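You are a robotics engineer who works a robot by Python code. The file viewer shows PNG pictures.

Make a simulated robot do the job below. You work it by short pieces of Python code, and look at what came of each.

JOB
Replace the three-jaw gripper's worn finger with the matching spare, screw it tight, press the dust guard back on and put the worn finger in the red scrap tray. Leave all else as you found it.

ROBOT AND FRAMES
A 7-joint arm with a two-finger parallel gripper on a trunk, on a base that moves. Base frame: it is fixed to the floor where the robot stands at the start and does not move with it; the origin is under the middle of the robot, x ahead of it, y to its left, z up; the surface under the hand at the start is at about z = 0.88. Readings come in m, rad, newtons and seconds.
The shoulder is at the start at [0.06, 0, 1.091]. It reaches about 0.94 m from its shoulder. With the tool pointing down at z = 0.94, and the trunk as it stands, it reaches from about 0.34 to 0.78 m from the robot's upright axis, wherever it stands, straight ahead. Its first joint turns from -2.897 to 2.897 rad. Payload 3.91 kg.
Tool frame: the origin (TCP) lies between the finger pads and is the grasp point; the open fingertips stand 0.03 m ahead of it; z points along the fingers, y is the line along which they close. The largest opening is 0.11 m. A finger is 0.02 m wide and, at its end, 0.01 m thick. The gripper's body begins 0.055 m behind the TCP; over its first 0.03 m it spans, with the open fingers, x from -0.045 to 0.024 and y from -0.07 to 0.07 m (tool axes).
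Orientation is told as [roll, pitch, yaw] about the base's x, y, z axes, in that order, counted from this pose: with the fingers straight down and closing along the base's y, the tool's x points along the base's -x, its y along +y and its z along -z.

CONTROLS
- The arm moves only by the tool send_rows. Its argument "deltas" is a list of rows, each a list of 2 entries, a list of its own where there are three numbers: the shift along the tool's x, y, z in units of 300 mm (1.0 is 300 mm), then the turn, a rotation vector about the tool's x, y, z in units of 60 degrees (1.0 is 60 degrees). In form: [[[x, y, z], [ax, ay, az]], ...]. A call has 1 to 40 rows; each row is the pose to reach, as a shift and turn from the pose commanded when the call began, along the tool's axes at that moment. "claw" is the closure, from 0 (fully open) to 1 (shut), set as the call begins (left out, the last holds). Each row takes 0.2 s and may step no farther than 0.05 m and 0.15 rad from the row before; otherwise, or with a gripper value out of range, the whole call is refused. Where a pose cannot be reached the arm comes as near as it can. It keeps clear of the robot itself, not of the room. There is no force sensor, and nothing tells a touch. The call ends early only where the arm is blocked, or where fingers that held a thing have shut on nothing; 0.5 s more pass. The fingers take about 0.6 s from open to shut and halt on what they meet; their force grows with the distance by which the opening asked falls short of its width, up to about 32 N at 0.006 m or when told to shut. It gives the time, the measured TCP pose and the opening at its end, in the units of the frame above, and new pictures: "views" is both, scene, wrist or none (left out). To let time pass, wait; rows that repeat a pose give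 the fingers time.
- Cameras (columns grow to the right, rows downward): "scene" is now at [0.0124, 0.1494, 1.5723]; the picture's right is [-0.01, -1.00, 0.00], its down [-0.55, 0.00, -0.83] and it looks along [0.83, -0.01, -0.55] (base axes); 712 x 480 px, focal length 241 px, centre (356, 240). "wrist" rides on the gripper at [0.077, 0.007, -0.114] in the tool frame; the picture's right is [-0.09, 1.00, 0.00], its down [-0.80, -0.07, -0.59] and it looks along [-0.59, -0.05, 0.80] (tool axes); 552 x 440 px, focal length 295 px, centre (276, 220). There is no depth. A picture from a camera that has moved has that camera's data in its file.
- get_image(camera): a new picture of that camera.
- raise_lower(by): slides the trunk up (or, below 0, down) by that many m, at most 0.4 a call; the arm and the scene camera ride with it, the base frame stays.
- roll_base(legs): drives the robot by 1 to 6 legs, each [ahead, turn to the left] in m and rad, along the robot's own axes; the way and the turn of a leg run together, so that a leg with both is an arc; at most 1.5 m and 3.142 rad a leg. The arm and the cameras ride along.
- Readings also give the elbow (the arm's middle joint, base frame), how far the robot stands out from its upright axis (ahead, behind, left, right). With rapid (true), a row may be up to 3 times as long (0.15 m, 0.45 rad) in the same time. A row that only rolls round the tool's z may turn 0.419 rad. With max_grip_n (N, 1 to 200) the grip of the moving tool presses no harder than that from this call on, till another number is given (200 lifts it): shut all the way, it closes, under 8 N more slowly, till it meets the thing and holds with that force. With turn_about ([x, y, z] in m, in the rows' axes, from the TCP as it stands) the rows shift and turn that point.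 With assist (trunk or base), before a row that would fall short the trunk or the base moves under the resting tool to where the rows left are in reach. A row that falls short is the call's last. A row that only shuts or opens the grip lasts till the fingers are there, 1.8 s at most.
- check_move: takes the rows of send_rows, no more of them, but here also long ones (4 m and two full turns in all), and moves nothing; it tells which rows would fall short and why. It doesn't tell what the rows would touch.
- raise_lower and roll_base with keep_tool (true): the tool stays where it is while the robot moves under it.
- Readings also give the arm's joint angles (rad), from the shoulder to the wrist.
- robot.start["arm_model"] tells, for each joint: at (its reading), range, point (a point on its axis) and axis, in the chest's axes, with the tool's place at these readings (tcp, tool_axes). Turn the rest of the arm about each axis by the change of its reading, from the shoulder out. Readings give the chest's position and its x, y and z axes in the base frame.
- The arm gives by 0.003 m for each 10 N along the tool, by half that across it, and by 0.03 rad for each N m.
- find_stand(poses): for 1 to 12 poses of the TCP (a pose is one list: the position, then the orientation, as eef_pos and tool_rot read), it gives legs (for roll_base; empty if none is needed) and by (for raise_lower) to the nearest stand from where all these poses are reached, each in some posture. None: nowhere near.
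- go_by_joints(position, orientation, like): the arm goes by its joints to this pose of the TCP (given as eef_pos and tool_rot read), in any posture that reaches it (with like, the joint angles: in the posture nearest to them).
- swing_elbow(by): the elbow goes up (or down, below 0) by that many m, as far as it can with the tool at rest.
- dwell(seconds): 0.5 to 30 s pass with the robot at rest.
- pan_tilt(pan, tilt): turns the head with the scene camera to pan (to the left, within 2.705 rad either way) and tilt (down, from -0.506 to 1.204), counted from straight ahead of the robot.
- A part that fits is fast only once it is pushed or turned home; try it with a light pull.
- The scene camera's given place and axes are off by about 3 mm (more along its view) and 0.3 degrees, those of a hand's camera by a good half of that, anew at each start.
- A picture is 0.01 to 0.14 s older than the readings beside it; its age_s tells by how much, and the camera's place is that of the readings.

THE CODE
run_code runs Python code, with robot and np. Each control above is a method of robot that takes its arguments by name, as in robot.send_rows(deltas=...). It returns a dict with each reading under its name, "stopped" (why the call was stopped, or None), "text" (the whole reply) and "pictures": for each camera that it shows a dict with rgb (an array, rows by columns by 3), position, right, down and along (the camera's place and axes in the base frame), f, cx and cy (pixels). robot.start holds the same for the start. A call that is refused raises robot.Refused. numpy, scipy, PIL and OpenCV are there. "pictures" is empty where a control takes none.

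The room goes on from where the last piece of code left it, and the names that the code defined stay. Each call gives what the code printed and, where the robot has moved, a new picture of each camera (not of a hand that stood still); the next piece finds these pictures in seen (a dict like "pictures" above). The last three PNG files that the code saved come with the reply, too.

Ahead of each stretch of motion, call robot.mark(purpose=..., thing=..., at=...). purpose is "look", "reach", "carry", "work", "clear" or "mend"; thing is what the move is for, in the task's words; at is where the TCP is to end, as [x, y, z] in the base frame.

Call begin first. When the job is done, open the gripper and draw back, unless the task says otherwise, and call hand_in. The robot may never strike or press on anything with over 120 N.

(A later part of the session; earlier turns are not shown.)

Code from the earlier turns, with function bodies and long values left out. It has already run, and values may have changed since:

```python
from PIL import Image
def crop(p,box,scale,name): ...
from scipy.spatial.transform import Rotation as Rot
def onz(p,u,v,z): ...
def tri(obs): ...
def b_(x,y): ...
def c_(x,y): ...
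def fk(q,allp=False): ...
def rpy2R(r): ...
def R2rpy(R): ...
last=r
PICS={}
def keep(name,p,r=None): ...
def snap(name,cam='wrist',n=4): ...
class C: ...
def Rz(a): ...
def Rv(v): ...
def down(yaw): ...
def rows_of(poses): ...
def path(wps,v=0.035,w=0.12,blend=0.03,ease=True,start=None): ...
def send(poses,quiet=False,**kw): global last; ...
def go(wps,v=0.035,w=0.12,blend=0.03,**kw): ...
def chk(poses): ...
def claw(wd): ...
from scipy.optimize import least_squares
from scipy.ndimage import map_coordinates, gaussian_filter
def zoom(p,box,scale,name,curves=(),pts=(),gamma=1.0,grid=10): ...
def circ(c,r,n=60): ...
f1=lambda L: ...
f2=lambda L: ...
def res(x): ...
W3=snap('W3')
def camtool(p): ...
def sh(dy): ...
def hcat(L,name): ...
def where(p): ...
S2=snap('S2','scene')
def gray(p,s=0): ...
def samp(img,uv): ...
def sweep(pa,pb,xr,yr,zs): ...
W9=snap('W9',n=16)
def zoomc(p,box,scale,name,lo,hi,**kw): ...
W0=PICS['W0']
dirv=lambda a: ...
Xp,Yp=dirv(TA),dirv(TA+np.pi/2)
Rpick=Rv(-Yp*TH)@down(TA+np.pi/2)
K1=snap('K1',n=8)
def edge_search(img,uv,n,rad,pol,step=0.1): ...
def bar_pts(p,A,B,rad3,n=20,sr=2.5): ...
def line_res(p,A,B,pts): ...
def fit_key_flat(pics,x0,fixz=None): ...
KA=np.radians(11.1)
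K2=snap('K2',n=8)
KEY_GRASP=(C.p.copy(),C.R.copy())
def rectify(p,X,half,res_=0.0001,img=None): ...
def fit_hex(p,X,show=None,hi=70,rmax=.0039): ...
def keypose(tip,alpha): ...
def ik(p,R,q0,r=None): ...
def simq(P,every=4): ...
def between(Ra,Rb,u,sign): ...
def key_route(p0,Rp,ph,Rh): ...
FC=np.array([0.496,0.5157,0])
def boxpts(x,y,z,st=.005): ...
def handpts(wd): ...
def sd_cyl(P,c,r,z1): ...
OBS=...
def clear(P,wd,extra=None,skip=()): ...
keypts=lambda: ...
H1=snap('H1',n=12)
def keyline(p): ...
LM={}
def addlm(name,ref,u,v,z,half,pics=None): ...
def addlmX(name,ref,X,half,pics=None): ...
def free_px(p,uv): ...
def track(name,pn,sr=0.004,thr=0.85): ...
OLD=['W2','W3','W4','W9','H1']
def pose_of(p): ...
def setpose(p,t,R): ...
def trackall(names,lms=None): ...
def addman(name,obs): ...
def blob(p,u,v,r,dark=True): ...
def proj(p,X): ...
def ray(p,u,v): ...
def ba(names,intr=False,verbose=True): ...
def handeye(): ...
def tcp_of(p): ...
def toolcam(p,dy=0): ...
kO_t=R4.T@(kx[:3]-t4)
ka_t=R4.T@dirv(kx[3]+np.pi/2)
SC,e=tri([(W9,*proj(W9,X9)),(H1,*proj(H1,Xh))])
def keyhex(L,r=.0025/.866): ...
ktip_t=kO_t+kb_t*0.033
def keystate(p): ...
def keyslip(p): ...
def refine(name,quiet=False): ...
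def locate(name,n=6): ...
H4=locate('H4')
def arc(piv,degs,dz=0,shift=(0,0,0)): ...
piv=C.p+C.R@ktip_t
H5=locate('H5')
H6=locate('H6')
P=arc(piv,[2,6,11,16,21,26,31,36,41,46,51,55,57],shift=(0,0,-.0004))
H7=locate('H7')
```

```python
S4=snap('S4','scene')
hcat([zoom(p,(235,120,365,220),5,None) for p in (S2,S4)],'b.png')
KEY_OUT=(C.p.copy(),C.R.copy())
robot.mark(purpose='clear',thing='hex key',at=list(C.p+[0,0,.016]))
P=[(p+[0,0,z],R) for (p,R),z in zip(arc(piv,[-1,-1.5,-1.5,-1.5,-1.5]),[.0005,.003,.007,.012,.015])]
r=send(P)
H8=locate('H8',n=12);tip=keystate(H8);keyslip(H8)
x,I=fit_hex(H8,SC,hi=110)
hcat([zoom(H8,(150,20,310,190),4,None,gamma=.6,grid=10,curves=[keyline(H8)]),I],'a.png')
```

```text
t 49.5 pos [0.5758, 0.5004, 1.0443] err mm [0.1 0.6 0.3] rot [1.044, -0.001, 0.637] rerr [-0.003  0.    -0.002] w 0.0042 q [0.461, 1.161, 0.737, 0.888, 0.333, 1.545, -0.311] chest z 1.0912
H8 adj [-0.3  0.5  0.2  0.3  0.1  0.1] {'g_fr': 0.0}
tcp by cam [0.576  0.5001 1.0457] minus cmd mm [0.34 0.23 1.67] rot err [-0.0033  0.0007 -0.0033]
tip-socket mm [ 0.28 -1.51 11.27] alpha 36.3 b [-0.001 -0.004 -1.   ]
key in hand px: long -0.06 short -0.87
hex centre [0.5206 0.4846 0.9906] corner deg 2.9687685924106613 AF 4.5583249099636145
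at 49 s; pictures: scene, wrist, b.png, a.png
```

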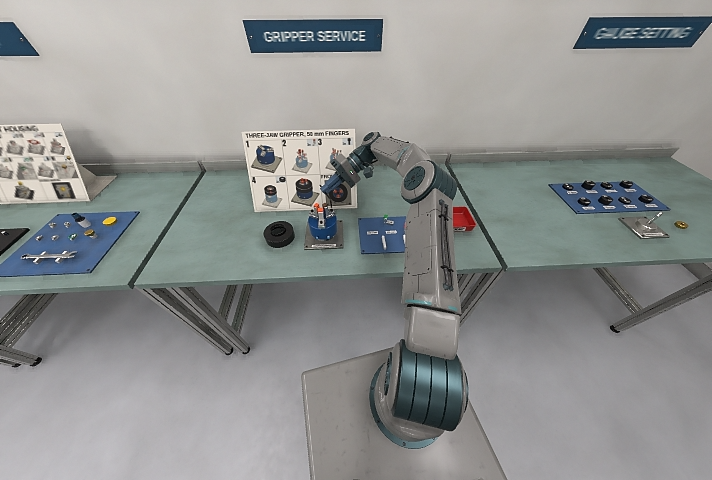

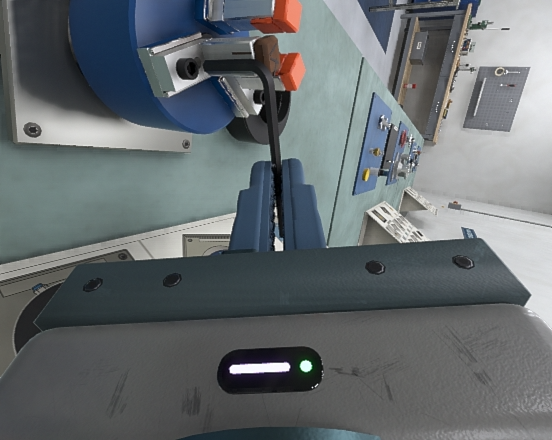

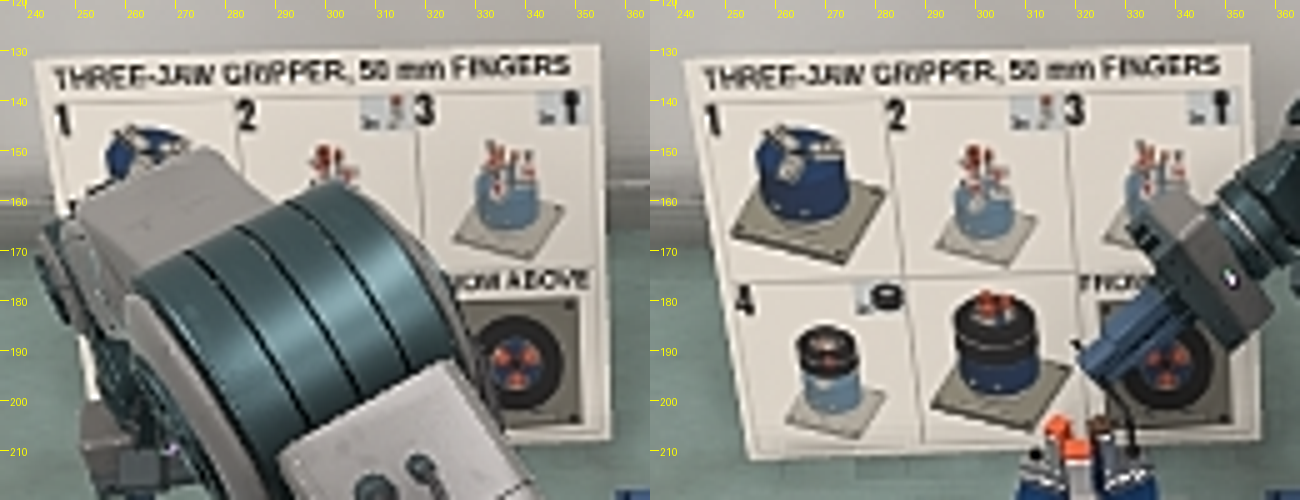

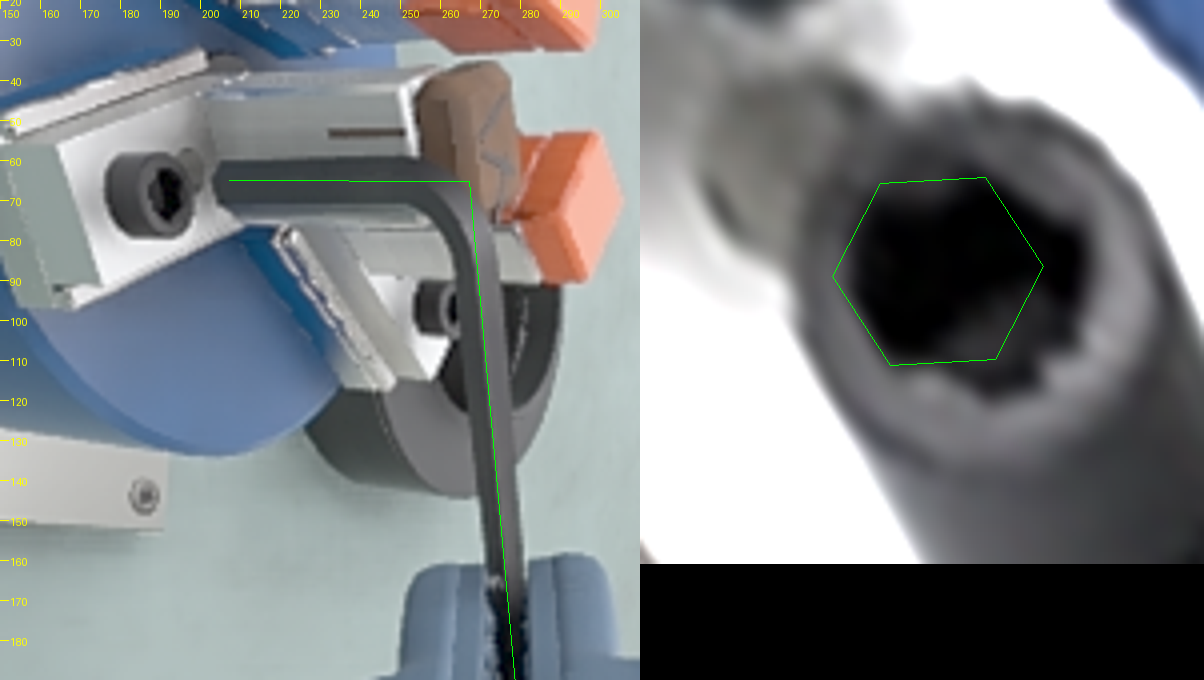

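```python
def hex6(p,X,frac=0.6,show=True):
    X=np.array(X,float);g=gray(p)
    an=np.linspace(0,2*np.pi,72,endpoint=False);rr=np.arange(.0012,.0046,.00005)
    for it in range(4):
        Pn=X+rr[None,:,None]*np.stack([np.cos(an),np.sin(an),0*an],1)[:,None,:];uv=proj(p,Pn)
        G=map_coordinates(g,[uv[...,1]-.5,uv[...,0]-.5],order=3)
        inn=G[:,(rr>.0016)&(rr<.0024)].min(1);out=np.median(G[:,(rr>.0034)&(rr<.0041)],1)
        thr=inn+(out-inn)*0.5;rad=np.array([rr[np.nonzero((G[i]<thr[i])&(rr<.0038))[0][-1]] if ((G[i]<thr[i])&(rr<.0038)).any() else .0027 for i in range(72)])
        X[:2]+=2*np.array([(rad*np.cos(an)).mean(),(rad*np.sin(an)).mean()])
    h=2*(rad*np.exp(6j*an)).mean();print('centre',X,'r',rad.mean().round(5),'corner deg',np.degrees(np.angle(h)/6)%60,'amp mm',abs(h)*1e3)
    return X,np.degrees(np.angle(h)/6)%60
for p in (W9,H1,H8): hex6(p,SC)
def near(p,box,sc,hi): 
    return Image.fromarray(np.clip(np.asarray(p['rgb'],float)/hi*255,0,255).astype(np.uint8)).crop(box).resize(((box[2]-box[0])*sc,(box[3]-box[1])*sc),Image.LANCZOS)
hcat([near(H1,(178,54,204,84),24,90),near(H8,(178,54,204,84),24,90)],'a.png')
```

```text
centre [0.5201 0.4843 0.9906] r 0.00293 corner deg 10.500942931591997 amp mm 0.06881794929612566
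centre [0.5202 0.4842 0.9906] r 0.00245 corner deg 10.989220268567774 amp mm 0.1418653629836632
centre [0.5215 0.4843 0.9906] r 0.0028 corner deg 28.255727014206297 amp mm 0.0960521456566331
at 49 s; pictures: a.png
```

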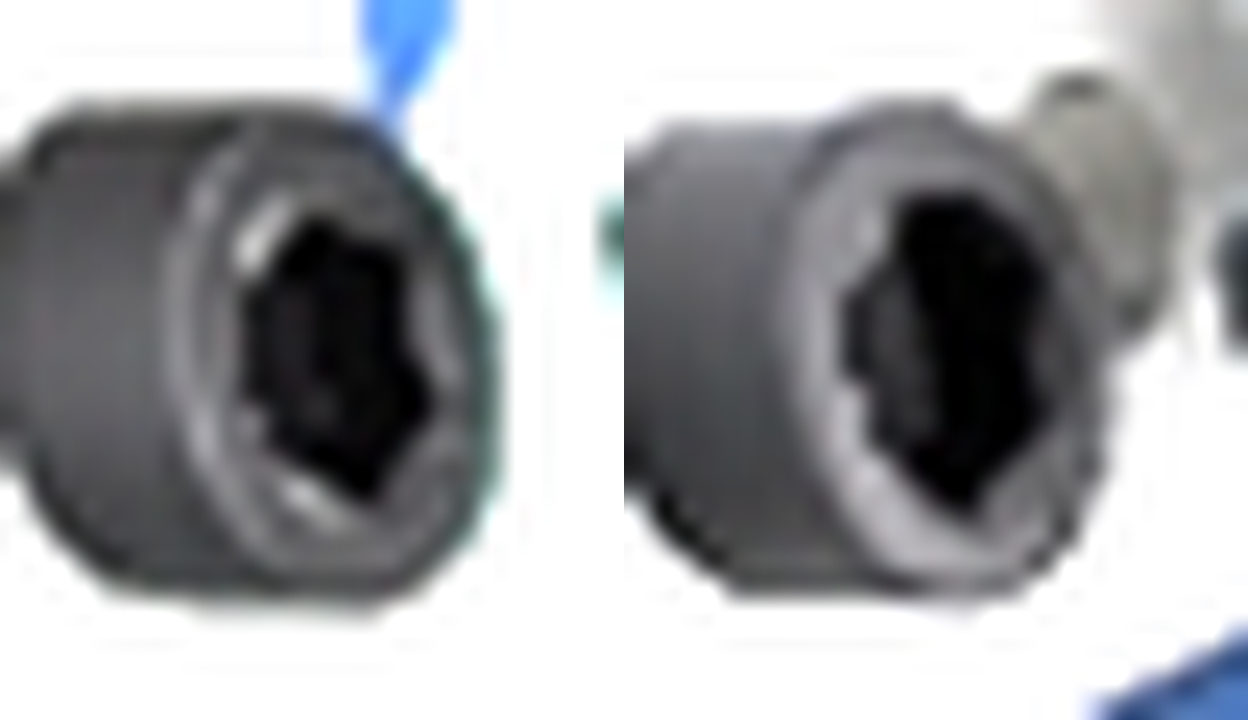

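```python
print('card top corner',tri([(H6,515,65),(S4,354.7,128.7)]), 'bottom',onz(K1,146.5,190.5,.884))
ct=tri([(H6,515,65),(S4,354.7,128.7)])[0];cb=LM['cardBR']['X'];slope=((ct-cb)@Xp)/(ct[2]-cb[2]);print(slope,cb@Xp,ct@Yp)
OBS['body']=(FC,.05,.985);OBS['uprights']=(FC,.025,1.025);OBS['orange']=((.5418,.216),.012,.94);OBS['green']=((.583,.295),.012,.928)
def clear(P,wd,extra=None,skip=()):
    H=handpts(wd);H=H if extra is None else np.r_[H,extra];o={}
    for i,(p,R) in enumerate(P):
        W=H@R.T+p
        D={k:sd_cyl(W,*v).min() for k,v in OBS.items() if k not in skip};D['plate']=W[:,2].min()-.889
        D['card']=np.maximum(cb@Xp+slope*(W[:,2]-cb[2])-W@Xp,ct@Yp-W@Yp).min()
        for k,d in D.items():
            if k not in o or d<o[k][0]/1e3: o[k]=(round(float(d)*1e3,1),i)
    print(o)
clear([KEY_OUT],.005)
KO=np.array([0.4778,0.2103,0.9035])
pk=KO-Rpick@kO_t;print(pk,KEY_GRASP[0])
Rc_=C.R.copy()
P=path([(C.p+[0.0,-0.05,.015],between(Rpick,Rc_,(.8,.88),1)),([0.49,0.32,1.03],between(Rpick,Rc_,(.2,.25),1)),(pk+[0,0,.04],Rpick),(pk+[0,0,.005],Rpick)],v=0.025,w=0.14,blend=0.03)
print(len(P));clear(P,.005,keypts());simq(P,3);chk(P)
```

```text
card top corner (array([0.5453, 0.4383, 1.1752]), [array([381.31, 273.68]), array([-10.87,  29.19])]) bottom [0.6646 0.4152 0.884 ]
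-0.435955992483916 0.738049656809478 0.32617771272728263
{'body': (20.5, 0), 'uprights': (26.7, 0), 'orange': (180.8, 0), 'green': (118.1, 0), 'guard': (152.8, 0), 'bush': (200.4, 0), 'plate': (106.9, 0), 'card': (-61.6, 0)}
[0.4568 0.2621 0.9227] [0.4566 0.2627 0.9202]
17
{'body': (15.3, 0), 'uprights': (26.4, 0), 'orange': (18.9, 14), 'green': (69.7, 8), 'guard': (172.6, 0), 'bush': (64.2, 16), 'plate': (6.5, 16), 'card': (-54.5, 0)}
0 [ 0.49  1.12  0.73  0.95  0.31  1.5  -0.36] elbow [0.36 0.2  1.23] wrist [0.67 0.35 1.16] 
3 [ 0.63  0.88  0.72  1.28  0.17  1.24 -0.62] elbow [0.31 0.17 1.31] wrist [0.62 0.31 1.21] 
6 [ 0.74  0.68  0.74  1.6   0.02  0.96 -0.87] elbow [0.26 0.15 1.37] wrist [0.55 0.3  1.23] 
9 [ 0.87  0.48  0.77  1.92 -0.1   0.6  -1.1 ] elbow [0.2  0.15 1.42] wrist [0.46 0.28 1.23] 
12 [ 0.84  0.37  0.64  2.19 -0.33  0.24 -1.19] elbow [0.17 0.16 1.43] wrist [0.4  0.26 1.18] 
15 [ 0.26  0.4  -0.05  2.35 -0.53 -0.15 -1.14] elbow [0.19 0.24 1.43] wrist [0.36 0.24 1.12] 
16 [ 0.23  0.43 -0.1   2.36 -0.51 -0.19 -1.15] elbow [0.2  0.24 1.42] wrist [0.36 0.24 1.11] 
every row is in reach
at 49 s; pictures: scene, wrist
```

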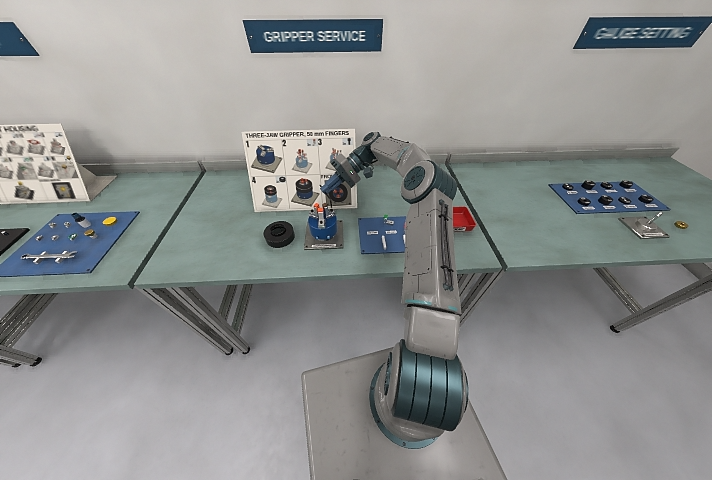

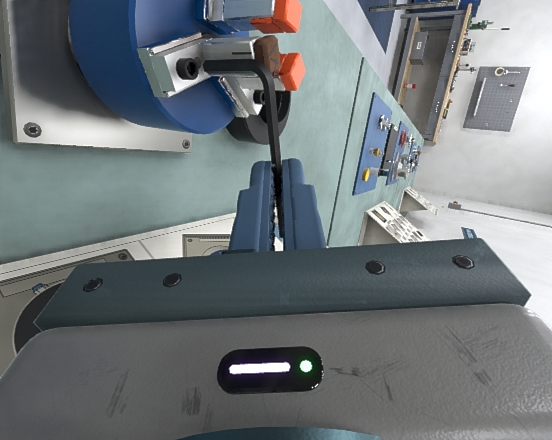

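```python
ctl,e=tri([(H6,515,65),(S4,242,132)]);slope=((ctl-cb)@Xp)/(ctl[2]-cb[2]);print(ctl,e,slope);ct=np.array([0.6646,0.4152,.884])
clear([KEY_OUT],.005);clear(P,.005,keypts())
assert slope>0.3
robot.mark(purpose='carry',thing='hex key',at=list(pk))
r=send(P)
K5=locate('K5');t,R=tcp_of(K5);print((t+R@kO_t-KO)*1e3,(t+R@ktip_t)[2],(t+R@(kO_t+.08*ka_t))[2]);keyslip(K5)
```

```text
[0.7248 0.8522 1.1453] [array([0.13, 0.2 ]), array([-0.03,  0.07])] 0.5592672657394197
{'body': (20.5, 0), 'uprights': (26.7, 0), 'orange': (180.8, 0), 'green': (118.1, 0), 'guard': (152.8, 0), 'bush': (200.4, 0), 'plate': (106.9, 0), 'card': (36.2, 0)}
{'body': (15.3, 0), 'uprights': (26.4, 0), 'orange': (18.9, 14), 'green': (69.7, 8), 'guard': (172.6, 0), 'bush': (64.2, 16), 'plate': (6.5, 16), 'card': (60.0, 0)}
t 53.3 pos [0.4575, 0.2624, 0.9273] err mm [ 0.7  0.3 -0.4] rot [-0.525, 0.003, 1.762] rerr [-0.003 -0.002 -0.001] w 0.0042 q [0.229, 0.435, -0.091, 2.354, -0.476, -0.19, -1.182] chest z 1.0912
K5 adj [ 0.3  1.1  1.4 -0.6 -0.1  0.8] {'l50a': 0.05, 'l38a': 0.07, 'l38b': 0.07, 'gh1': 0.02, 'cardBR': 0.03}
tcp by cam [0.4589 0.2614 0.9273] minus cmd mm [ 2.16 -0.7  -0.39] rot err [-0.0025 -0.0043 -0.0013]
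[ 2.176  -0.77    4.8321] 0.9084387883289461 0.9082582965195285
key in hand px: long 0.05 short -0.8
at 53 s; pictures: scene, wrist
```

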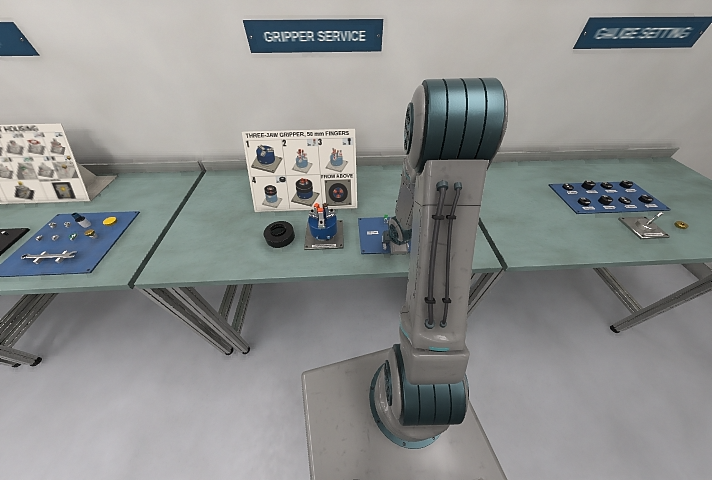

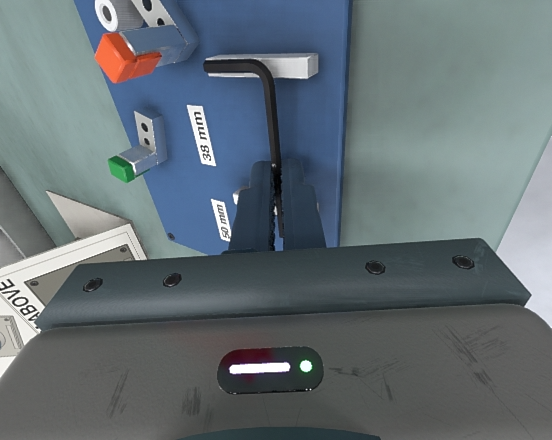

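```python
r=go([(C.p+[-.0015,.001,-.0048],None)],v=0.003)
robot.mark(purpose='clear',thing='hex key',at=list(C.p-Rpick[:,2]*.03))
r=send([(C.p,C.R)],claw=claw(0.013))
K6=locate('K6');kx=fit_key_flat([K6],[*KO,KA],fixz=KO[2])
OUT=np.radians(-49);YS=OUT+np.pi
def screwpose(c,phi,ztip,ex=-0.0055):
    """fingers down, the screw's axis at tool x=ex, fingertips at ztip"""
    R=down(YS+phi);return np.array([c[0],c[1],ztip])-R@np.array([ex,0,FT]),R
FT=0.027
ps,Rs=screwpose(SC,0,1.000)
P=path([(C.p-Rpick[:,2]*.035+[0,0,.01],Rpick),([0.5,0.37,1.06],Rv(-Yp*.12)@down(2.1)),(ps+[0.008,-0.012,.04],Rs),(ps,Rs)],v=0.03,w=0.12)
clear(P[2:],.02);simq(P,3)
zoom(K6,(190,40,330,220),4.8,'a.png',gamma=0.7)
```

```text
t 54.1 pos [0.4551, 0.2639, 0.9234] err mm [-0.2  0.8  0.5] rot [-0.525, 0.003, 1.758] rerr [-0.003 -0.002 -0.005] w 0.0042 q [0.206, 0.445, -0.108, 2.36, -0.459, -0.206, -1.19] chest z 1.0912
t 54.7 pos [0.455, 0.2638, 0.9233] err mm [-0.3  0.7  0.4] rot [-0.524, 0.004, 1.761] rerr [-0.004 -0.001 -0.002] w 0.0131 q [0.204, 0.445, -0.11, 2.36, -0.459, -0.206, -1.19] chest z 1.0912
K6 adj [-0.5  1.2  0.2  0.5 -0.6  1.8] {'l50a': 0.07, 'l38a': 0.02, 'l38b': 0.01, 'gh1': 0.02, 'cardBR': 0.05}
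tcp by cam [0.4567 0.2629 0.9234] minus cmd mm [ 1.45 -0.2   0.52] rot err [-0.0043 -0.0033 -0.002 ]
[0.4788 0.2115 0.9035 0.2034] 11.654774875701216 [np.float64(-0.0), np.float64(0.0)] [(np.float64(4.99), np.float64(5.39))]
{'body': (12.0, 10), 'uprights': (10.9, 10), 'orange': (77.1, 0), 'green': (93.6, 1), 'guard': (151.0, 10), 'bush': (129.5, 0), 'plate': (55.8, 0), 'card': (160.2, 10)}
0 [ 0.24  0.4  -0.07  2.38 -0.49 -0.18 -1.17] elbow [0.19 0.24 1.43] wrist [0.35 0.24 1.11] 
3 [ 0.74  0.34  0.6   2.2  -0.57  0.32 -1.19] elbow [0.16 0.18 1.44] wrist [0.39 0.28 1.19] 
6 [ 0.69  0.47  0.77  1.84 -0.47  0.84 -1.39] elbow [0.2  0.18 1.42] wrist [0.46 0.35 1.25] 
9 [ 0.49  0.66  0.78  1.51 -0.51  1.14 -1.46] elbow [0.26 0.22 1.38] wrist [0.52 0.44 1.27] 
12 [ 0.38  0.77  0.76  1.45 -0.55  1.15 -1.44] elbow [0.29 0.24 1.35] wrist [0.52 0.48 1.23]
at 55 s; pictures: scene, wrist, a.png
```

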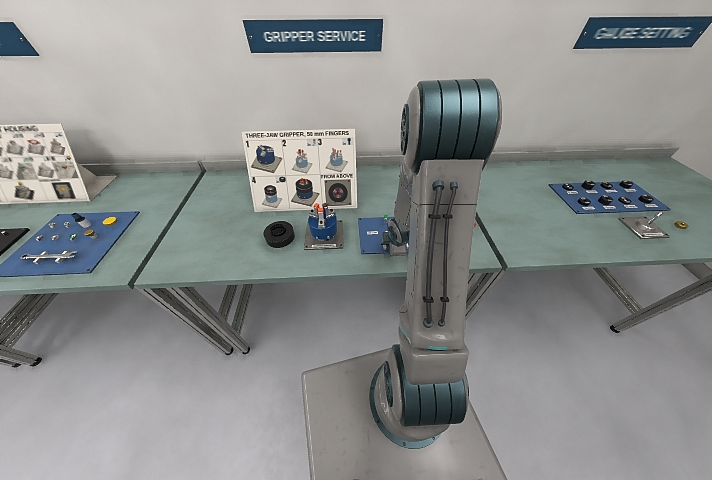

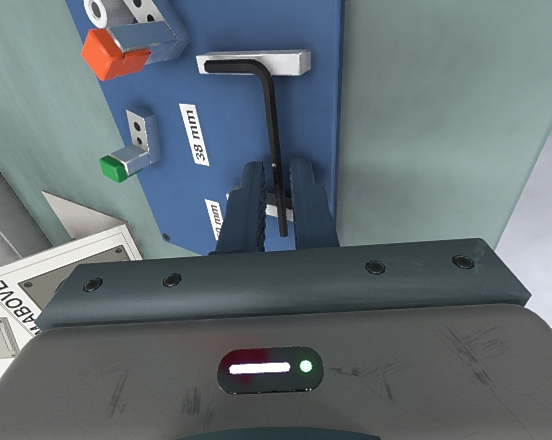

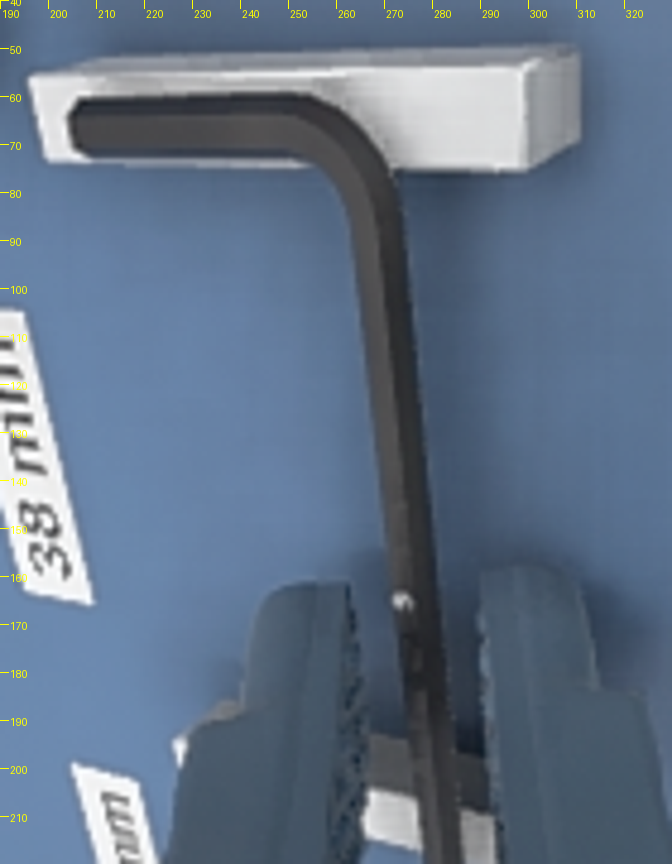

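```python
def fframe(S,ang):
    """finger frame: origin on the screw axis at the foot's top, x outward"""
    return np.array(S),Rz(ang)
def box_edges(x,y,z):
    E=[]
    for a in y:
        for b in z: E.append(np.array([[x[0],a,b],[x[1],a,b]]))
    for a in x:
        for b in z: E.append(np.array([[a,y[0],b],[a,y[1],b]]))
    for a in x:
        for b in y: E.append(np.array([[a,b,z[0]],[a,b,z[1]]]))
    return E
FS=np.array([SC[0],SC[1],0.9847]);FR=Rz(OUT)
loc=lambda X:(FR.T@(X-FS)*1e3).round(1)
print('pin',loc(LM['pin']['X']))
print('foot corners W9',[loc(onz(W9,u,v,FS[2])) for u,v in [(286.5,108),(298.5,129),(320.5,88.5)]])
print('foot corners H1',[loc(onz(H1,u,v,FS[2])) for u,v in [(177.3,91.7),(198.8,83.7),(162,31.5),(187.5,31)]])
print('H7',[loc(onz(H7,u,v,FS[2])) for u,v in [(184.7,52),(194.3,89.5),(220.5,41.5),(229,74.5)]])
E=box_edges((-.0265,.009),(-.008,.008),(-.01,0))+box_edges((-.0265,-.0175),(-.008,.008),(0,.034))
EW=[e@FR.T+FS for e in E]
hcat([zoom(H1,(125,0,260,100),5,None,curves=EW,gamma=.7),zoom(H8,(140,0,310,110),4,None,curves=EW,gamma=.7)],'a.png')
zoom(K2,(225,150,335,255),10,'b.png',gamma=.55,grid=5)
hcat([zoom(K2,(80,0,200,90),6,None,gamma=.7),zoom(W0,(425,110,500,175),8,None,gamma=.7)],'c.png')
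def fres(x):
    o=[]
    for wd,(ul,vl),(ur,vr) in [(.0751,(205,166.4),(349,154)),(.1099,(150+105/4.5,40+582/4.5),(150+1050/4.5,40+502/4.5)),(.0159,(260.7,161.8),(292.2,158.8))]:
        q=toolcam(W3)
        o+=list(proj(q,[x[0],x[1]-wd/2-x[3],x[2]])-[ul,vl])+list(proj(q,[x[0],x[1]+wd/2+x[3],x[2]])-[ur,vr])
    return o
f=least_squares(fres,[.01,0,.028,0],x_scale=1e-3);print('pad corner x, y centre, z, half-gap offset',f.x,f.fun.round(2))
```

```text
pin [-11.1   0.1   0.2]
foot corners W9 [array([ 8.7, -8.4,  0. ]), array([8.8, 8.2, 0. ]), array([-16. ,  -7.5,   0. ])]
foot corners H1 [array([ 8.8, -7.7,  0. ]), array([8.7, 8.2, 0. ]), array([-16.5,  -7.1,   0. ]), array([-15. ,   8.6,   0. ])]
H7 [array([11., -7.,  0.]), array([11.4,  8.4,  0. ]), array([-14.3,  -6.4,   0. ]), array([-15.8,   9. ,   0. ])]
pad corner x, y centre, z, half-gap offset [0.0092 0.     0.0271 0.0004] [ 0.22 -0.12  0.19  0.35 -0.12 -0.4  -0.05 -0.03 -0.15 -0.1  -0.09  0.28]
at 55 s; pictures: a.png, b.png, c.png
```

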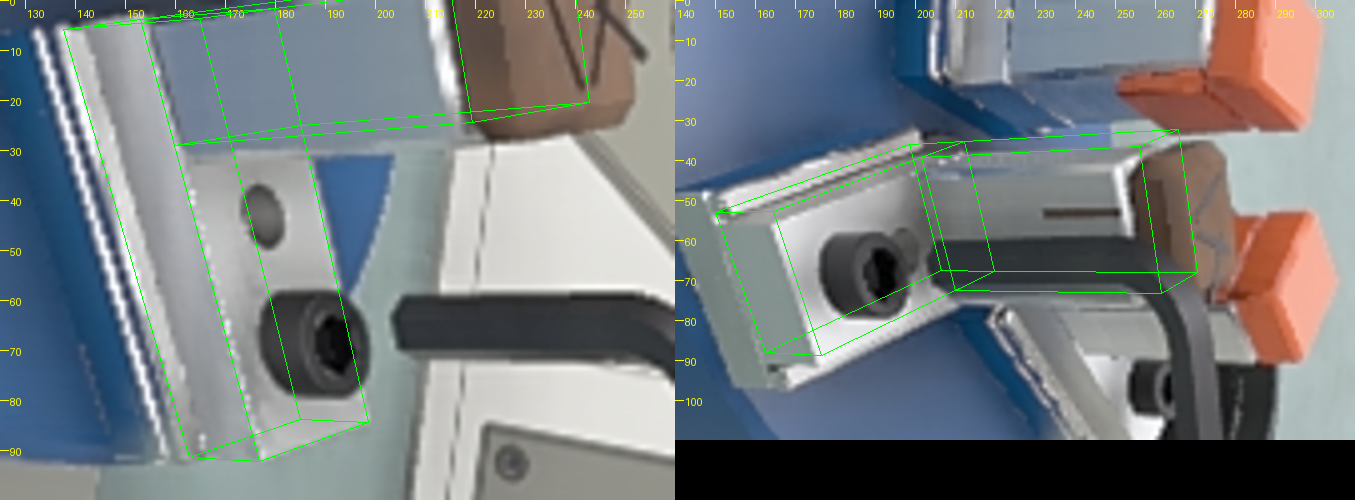

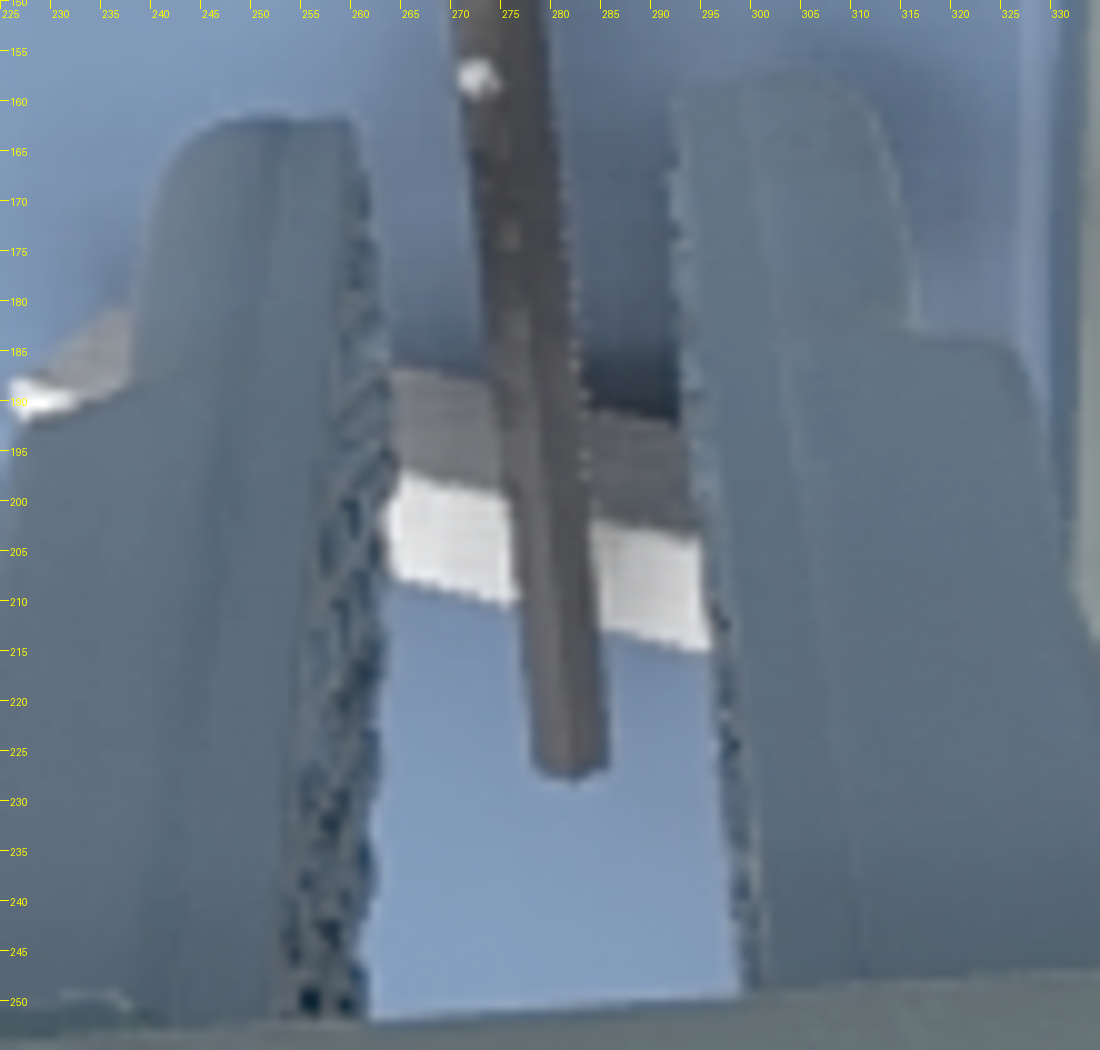

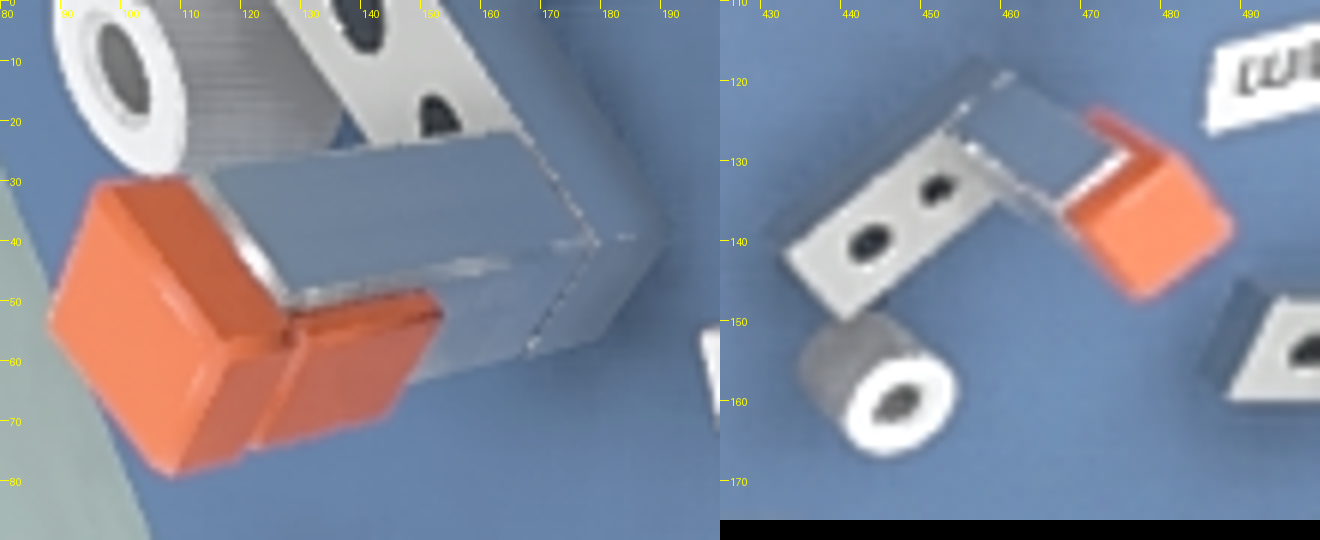

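```python
ps,Rs=screwpose(SC,np.radians(-30),0.996)
P=path([(C.p-Rpick[:,2]*.035,Rpick),([0.5,0.37,1.06],Rv(-Yp*.12)@down(YS-np.radians(30))),(ps+[0.008,-0.012,.035],Rs),(ps,Rs)],v=0.03,w=0.12,blend=.02)
clear(P[2:],.016)
robot.mark(purpose='reach',thing="worn finger's screw",at=list(screwpose(SC,np.radians(-45),0.986)[0]))
r=send(P,claw=claw(0.0165))
F1=locate('F1',n=10)
def screw_in_tool(p,c=None):
    t,R=tcp_of(p);x=R.T@((SC if c is None else c)-t);print('screw top in tool mm',(x*1e3).round(2),'tip z',(t+R@[0,0,FT])[2].round(4));return x
screw_in_tool(F1);hex6(F1,SC)
zoom(F1,(210,90,350,230),7,'a.png',gamma=.7,curves=[circ(SC,.005)])
```

```text
{'body': (8.0, 10), 'uprights': (5.9, 10), 'orange': (77.0, 0), 'green': (91.8, 1), 'guard': (154.9, 10), 'bush': (127.9, 0), 'plate': (52.5, 0), 'card': (163.4, 10)}
t 57.9 pos [0.5198, 0.4798, 1.0227] err mm [-1.5  0.9 -0.3] rot [0.004, 0.005, 1.763] rerr [-0.006  0.003  0.   ] w 0.0161 q [0.213, 0.684, 0.468, 1.463, -0.332, 1.079, -1.052] chest z 1.0909
F1 adj [-0.9  0.6 -0.6  0.3  0.3  0.1] {'g_nr': 0.05, 'g_fr': 0.08, 'cardBL': 0.37, 'cardBR': 0.19}
tcp by cam [0.5211 0.4787 1.0233] minus cmd mm [-0.19 -0.22  0.27] rot err [-0.004   0.0021 -0.001 ]
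screw top in tool mm [-5.8  -0.31 32.68] tip z 0.9963
centre [0.5211 0.4843 0.9906] r 0.00314 corner deg 31.046125621414962 amp mm 0.09776822513579801
at 58 s; pictures: scene, wrist, a.png
```

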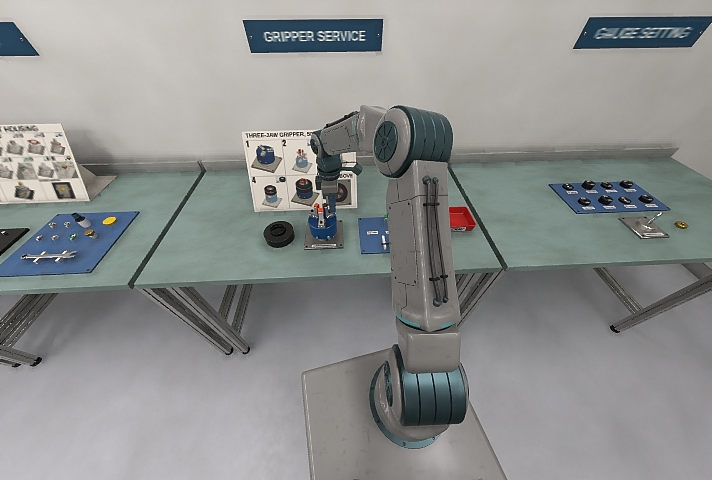

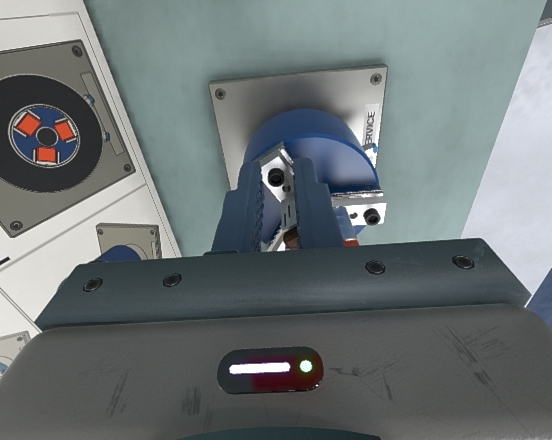

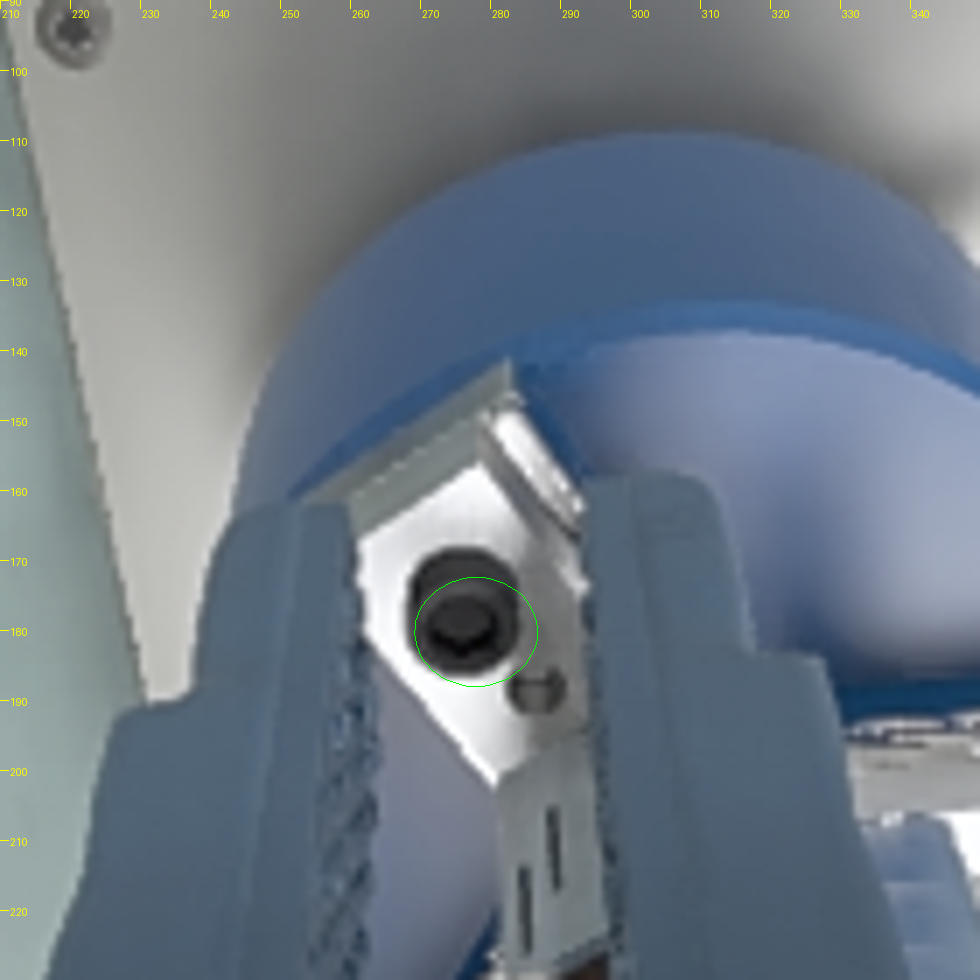

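```python
obs={}
for k in ['W9','H1','H8','F1']:
    X,_=hex6(PICS[k],SC);obs[k]=proj(PICS[k],X-[0,0,.0002 if k in('H8','F1') else 0])
addman('socket0',obs)
addman('footA',{'W9':(286.5,108),'H1':(177.3,91.7),'H7':(184.7,52),'F1':(278.4,156.0),'H2':(190.3,90.2),'H4':(196.2,89.2)})
addman('footB',{'W9':(298.5,129),'H1':(198.8,83.7),'H7':(194.3,89.5),'H2':(212.3,82.3),'H4':(218.3,81.3),'H5':(216.3,86)})
LM['pin']['pics']=OLD+['H2','H3','H4','H5','H6','F1']
LM['pin']['obs']['F1']=np.array([286.4,188.3])
for k,u,v in [('H7',194.4,147),('H8',186.2,143.8)]: LM['g_fl']['obs'][k]=blob(PICS[k],u,v,5)
LM['g_fl']['X']=np.array([.5444,.585,.8906])
SIG=[.7,.7,.7,1.3,1.3,1.3]
BAP=['W1','W2','W3','W4','W5','W7','W9','K1','K2','K3','K4','H1','H2','H4','H5','H6','H7','H8','K5','K6','F1']
ba(BAP,intr=True,verbose=False);print(LM['socket0']['X']);ba(BAP)
```

```text
centre [0.5201 0.4843 0.9906] r 0.00293 corner deg 10.500942931591997 amp mm 0.06881794929612566
centre [0.5202 0.4842 0.9906] r 0.00245 corner deg 10.989220268567774 amp mm 0.1418653629836632
centre [0.5215 0.4843 0.9906] r 0.0028 corner deg 28.255727014206297 amp mm 0.0960521456566331
centre [0.5211 0.4843 0.9906] r 0.00314 corner deg 31.046125621414962 amp mm 0.09776822513579801
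cost 89.8 handeye mm [-0.172  -1.0516 -0.569 ] [0.3645 0.3622 0.6319] mrad [ 1.1157 -0.4744 -1.4872] f,k,cx,cy [ 0.4459  0.0022 -0.041  -0.1885] [0.6954 0.1782 0.5775 0.3436]
[0.5212 0.4844 0.9885]
cost 90.3 handeye mm [-0.2035 -1.1038 -0.4478] [0.3449 0.3386 0.5266] mrad [ 0.3943  0.1232 -1.6824] f,k,cx,cy [ 0. -0. -0. -0.] [0.001 0.001 0.001 0.001]
W1 [ 0.1  0.3  0.7  0.7 -0.6 -0.4] 6 ('g_nr', 0.37)
W2 [-0.5  0.  -0.2 -0.3  0.8 -0.6] 13 ('cardBR', 0.12)
W3 [-0.  -0.6  0.4  0.2  0.2  1. ] 9 ('l50b', 0.05)
W4 [ 0.  -0.3  0.6 -1.  -0.2  1.1] 9 ('b_fl', 0.05)
W5 [ 0.4 -0.4 -0.5 -0.   0.  -0.3] 8 ('b_fl', 0.09)
W7 [ 0.5  1.1  0.   0.6 -0.3  0.7] 1 ('g_fl', 0.03)
W9 [ 1.   1.  -0.1  0.7  1.7 -1.2] 14 ('footA', 0.85)
K1 [ 0.4 -0.4  0.6  0.2 -0.8 -0.3] 6 ('b_fl', 0.24)
K2 [ 0.2 -0.2 -0.8  0.   0.2 -0.3] 5 ('l50a', 0.07)
K3 [ 0.2  0.1  0.2 -0.2  0.1  0.5] 5 ('cardBR', 0.04)
K4 [-0.  -1.  -0.6 -0.   0.3 -0.7] 6 ('l50b', 0.06)
H1 [-0.4 -0.7 -1.2  0.9 -0.7 -0.8] 10 ('footB', 0.44)
H2 [-0.   0.6 -0.3 -0.2  0.7 -0.2] 9 ('footB', 0.31)
H4 [-0.7 -0.2 -0.3 -0.1  0.5  0.2] 8 ('footB', 0.56)
H5 [ 0.1  0.3 -0.3 -0.6  0.3 -0.5] 6 ('footB', 0.3)
H6 [ 1.2  0.1  0.1  0.7 -1.  -0.8] 5 ('g_fr', 0.12)
H7 [-1.2 -0.6  1.3 -0.8  1.   0.4] 4 ('footB', 0.63)
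H8 [-0.3 -0.7 -0.3  0.4 -0.8  1. ] 3 ('g_fr', 0.09)
K5 [ 0.5  0.6  1.1 -0.3 -0.2  0.8] 5 ('l38a', 0.08)
K6 [-0.4  0.7  0.1  0.5 -0.3  1.6] 5 ('cardBR', 0.1)
F1 [-1.1  0.1 -0.7  0.2 -0.9 -0.9] 7 ('socket0', 0.36)
g_nr [0.4477 0.4424 0.8898] [0.4 0.3 0.4]
g_nl [0.4247 0.5616 0.8897] [0.4 0.4 0.5]
g_fr [0.5674 0.4654 0.8897] [0.3 0.3 0.4]
g_fl [0.5445 0.5862 0.8898] [0.3 0.5 0.5]
b_fl [0.5921 0.3909 0.8879] [0.3 0.3 0.4]
l50a [0.5293 0.3199 0.888 ] [0.3 0.3 0.4]
l50b [0.5233 0.3517 0.888 ] [0.3 0.3 0.4]
l38a [0.5421 0.2526 0.8882] [0.4 0.4 0.4]
l38b [0.5364 0.2827 0.8881] [0.3 0.3 0.4]
lga [0.4442 0.4688 0.8897] [0.4 0.3 0.5]
lgb [0.4303 0.537  0.8897] [0.4 0.3 0.5]
lgc [0.4368 0.5032 0.8896] [0.4 0.3 0.5]
gh1 [0.5817 0.267  0.8977] [0.4 0.3 0.4]
pin [0.5142 0.493  0.9824] [0.3 0.3 0.4]
crack [0.5065 0.5012 1.0225] [0.4 0.3 0.6]
cardBL [0.6481 0.5335 0.9006] [0.4 0.4 0.5]
cardBR [0.6659 0.4449 0.9008] [0.4 0.3 0.4]
socket0 [0.5212 0.4844 0.9885] [0.3 0.3 0.4]
footA [0.5212 0.4725 0.9825] [0.3 0.3 0.4]
footB [0.5333 0.483  0.9826] [0.3 0.3 0.4]
at 58 s; pictures: none, as the robot has not moved
```

```python
f=least_squares(fres,[.01,0,.028,0],x_scale=1e-3);print('pad corner',f.x);FT=f.x[2];YC=f.x[1]
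SC=LM['socket0']['X'].copy();ZF=0.9825;FS=np.array([SC[0],SC[1],ZF])
print(loc(LM['pin']['X']),loc(LM['footA']['X']),loc(LM['footB']['X']),loc(onz(F1,280.7,202,ZF)))
where(F1);screw_in_tool(F1)
PH=np.radians(44)
def twist(c,p0,p1,z0,z1=None,n=5):
    z1=z0 if z1 is None else z1
    st=np.ones(n);st[0]=st[-1]=.55;u=np.cumsum(st)/st.sum()
    return [screwpose(c,p0+(p1-p0)*x,z0+(z1-z0)*x) for x in u]
PIV=np.array([-0.0055,0,0])
def send_about(poses,quiet=False,**kw):
    global last
    rows=[[list(map(float,C.R.T@((p+R@PIV)-(C.p+C.R@PIV))/0.3)),list(map(float,Rot.from_matrix(C.R.T@R).as_rotvec()/np.radians(60)))] for p,R in poses]
    rows=[[[round(x,7) for x in a],[round(x,7) for x in b]] for a,b in rows]
    r=robot.send_rows(deltas=rows,turn_about=list(map(float,PIV)),**kw);last=r
    if r['stopped'] is None and 'short' not in r['text']: C.p,C.R=np.array(poses[-1][0]),np.array(poses[-1][1])
    else: print('!!',r['text']);C.p=np.array(r['eef_pos']);C.R=rpy2R(r['tool_rot'])
    if not quiet: print('t',r['time'],'err mm',((np.array(r['eef_pos'])-C.p)*1000).round(1),'rerr',Rot.from_matrix(rpy2R(r['tool_rot'])@C.R.T).as_rotvec().round(3),'w',r['gripper_width'],'q',r['joint angles'])
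    return r
CS=SC.copy();ZT=0.9835
r=go([screwpose(CS,-PH,ZT)],v=0.005,w=0.1)
F2=locate('F2');screw_in_tool(F2)
zoom(F2,(210,110,350,250),7,'a.png',gamma=.7,curves=[circ(SC,.005)])
```

```text
pad corner [ 0.0087 -0.0002  0.0283  0.0004]
[-11.1   0.3  -0.1] [ 9.  -7.7  0. ] [9.  8.3 0.1] [-17.1   8.7   0. ]
tcp by cam [0.5211 0.4782 1.0232] minus cmd mm [-0.23 -0.74  0.21] rot err [-0.0041  0.0009 -0.002 ]
screw top in tool mm [-6.18 -1.37 34.66] tip z 0.9949
t 59.0 pos [0.5204, 0.4803, 1.0129] err mm [-0.5  1.4  1.1] rot [0.005, 0.003, 1.521] rerr [-0.003  0.005  0.003] w 0.0161 q [0.176, 0.688, 0.407, 1.47, -0.295, 1.049, -0.838] chest z 1.0909
F2 adj [ 0.9 -0.4 -0.5 -0.8 -0.6 -0.9] {'g_nr': 0.1, 'g_fr': 0.18, 'cardBL': 0.13, 'cardBR': 0.06}
tcp by cam [0.5214 0.4783 1.0126] minus cmd mm [ 0.46 -0.56  0.85] rot err [-0.0044  0.0015  0.0021]
screw top in tool mm [-6.14  0.44 24.08] tip z 0.9844
at 59 s; pictures: scene, wrist, a.png
```

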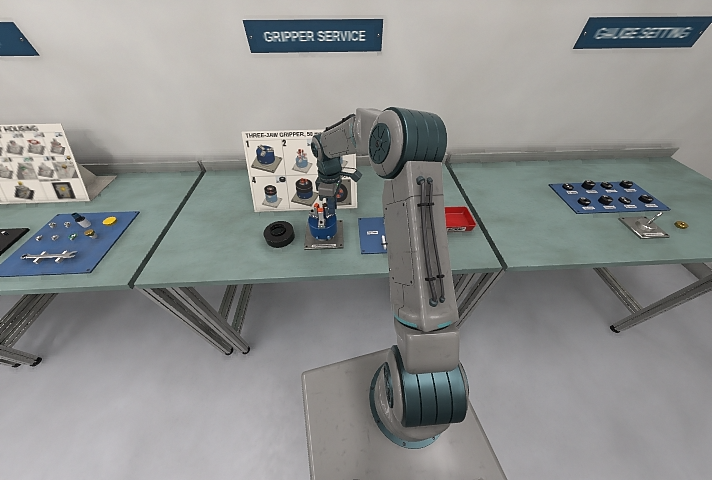

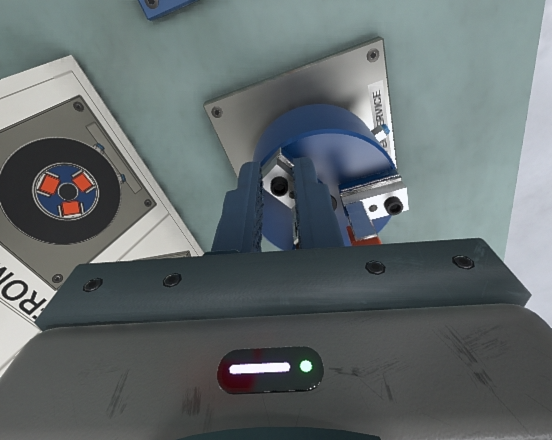

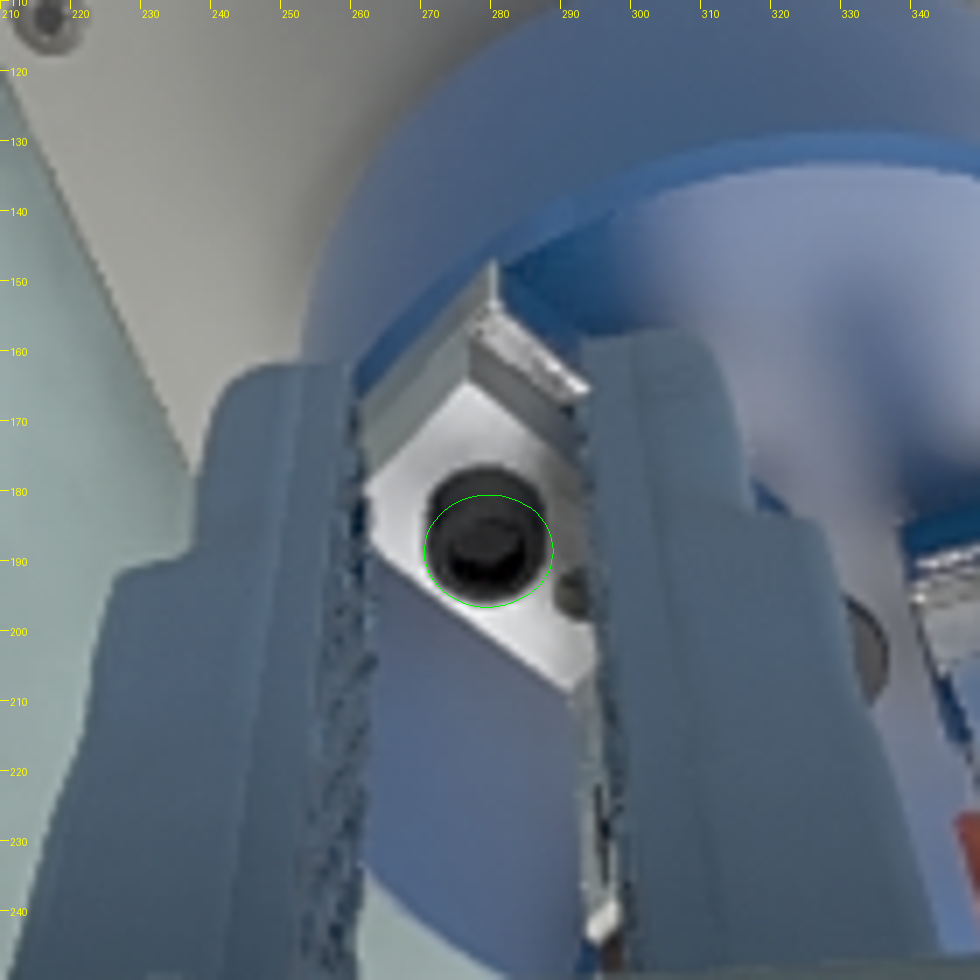

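```python
CS=SC+[-.0004,.0005,0]
hex6(F2,SC)
robot.mark(purpose='work',thing="worn finger's screw",at=list(screwpose(CS,PH,ZT+.006)[0]))
p0=screwpose(CS,-PH,ZT)
try:
    r=send_about([p0,p0]+twist(CS,-PH,PH,ZT,ZT+.00025),claw=1.0)
except robot.Refused as e:
    print('refused',e)
F3=locate('F3');screw_in_tool(F3);hex6(F3,SC)
zoom(F3,(210,110,350,250),7,'a.png',gamma=.7,curves=[circ(SC,.005)])
```

```text
centre [0.5212 0.4845 0.9885] r 0.00313 corner deg 34.79625451950049 amp mm 0.15169226941491987
refused row 4 steps farther than a row can; nothing moved
F3 adj [ 1.  -0.4 -0.6 -0.7 -0.5 -0.8] {'g_nr': 0.09, 'g_fr': 0.19, 'cardBL': 0.1, 'cardBR': 0.04}
tcp by cam [0.5214 0.4783 1.0126] minus cmd mm [ 0.47 -0.56  0.82] rot err [-0.0043  0.0016  0.0022]
screw top in tool mm [-6.14  0.45 24.05] tip z 0.9843
centre [0.5212 0.4845 0.9885] r 0.00313 corner deg 35.80969327946944 amp mm 0.1574066451161501
at 59 s; pictures: scene, wrist, a.png
```

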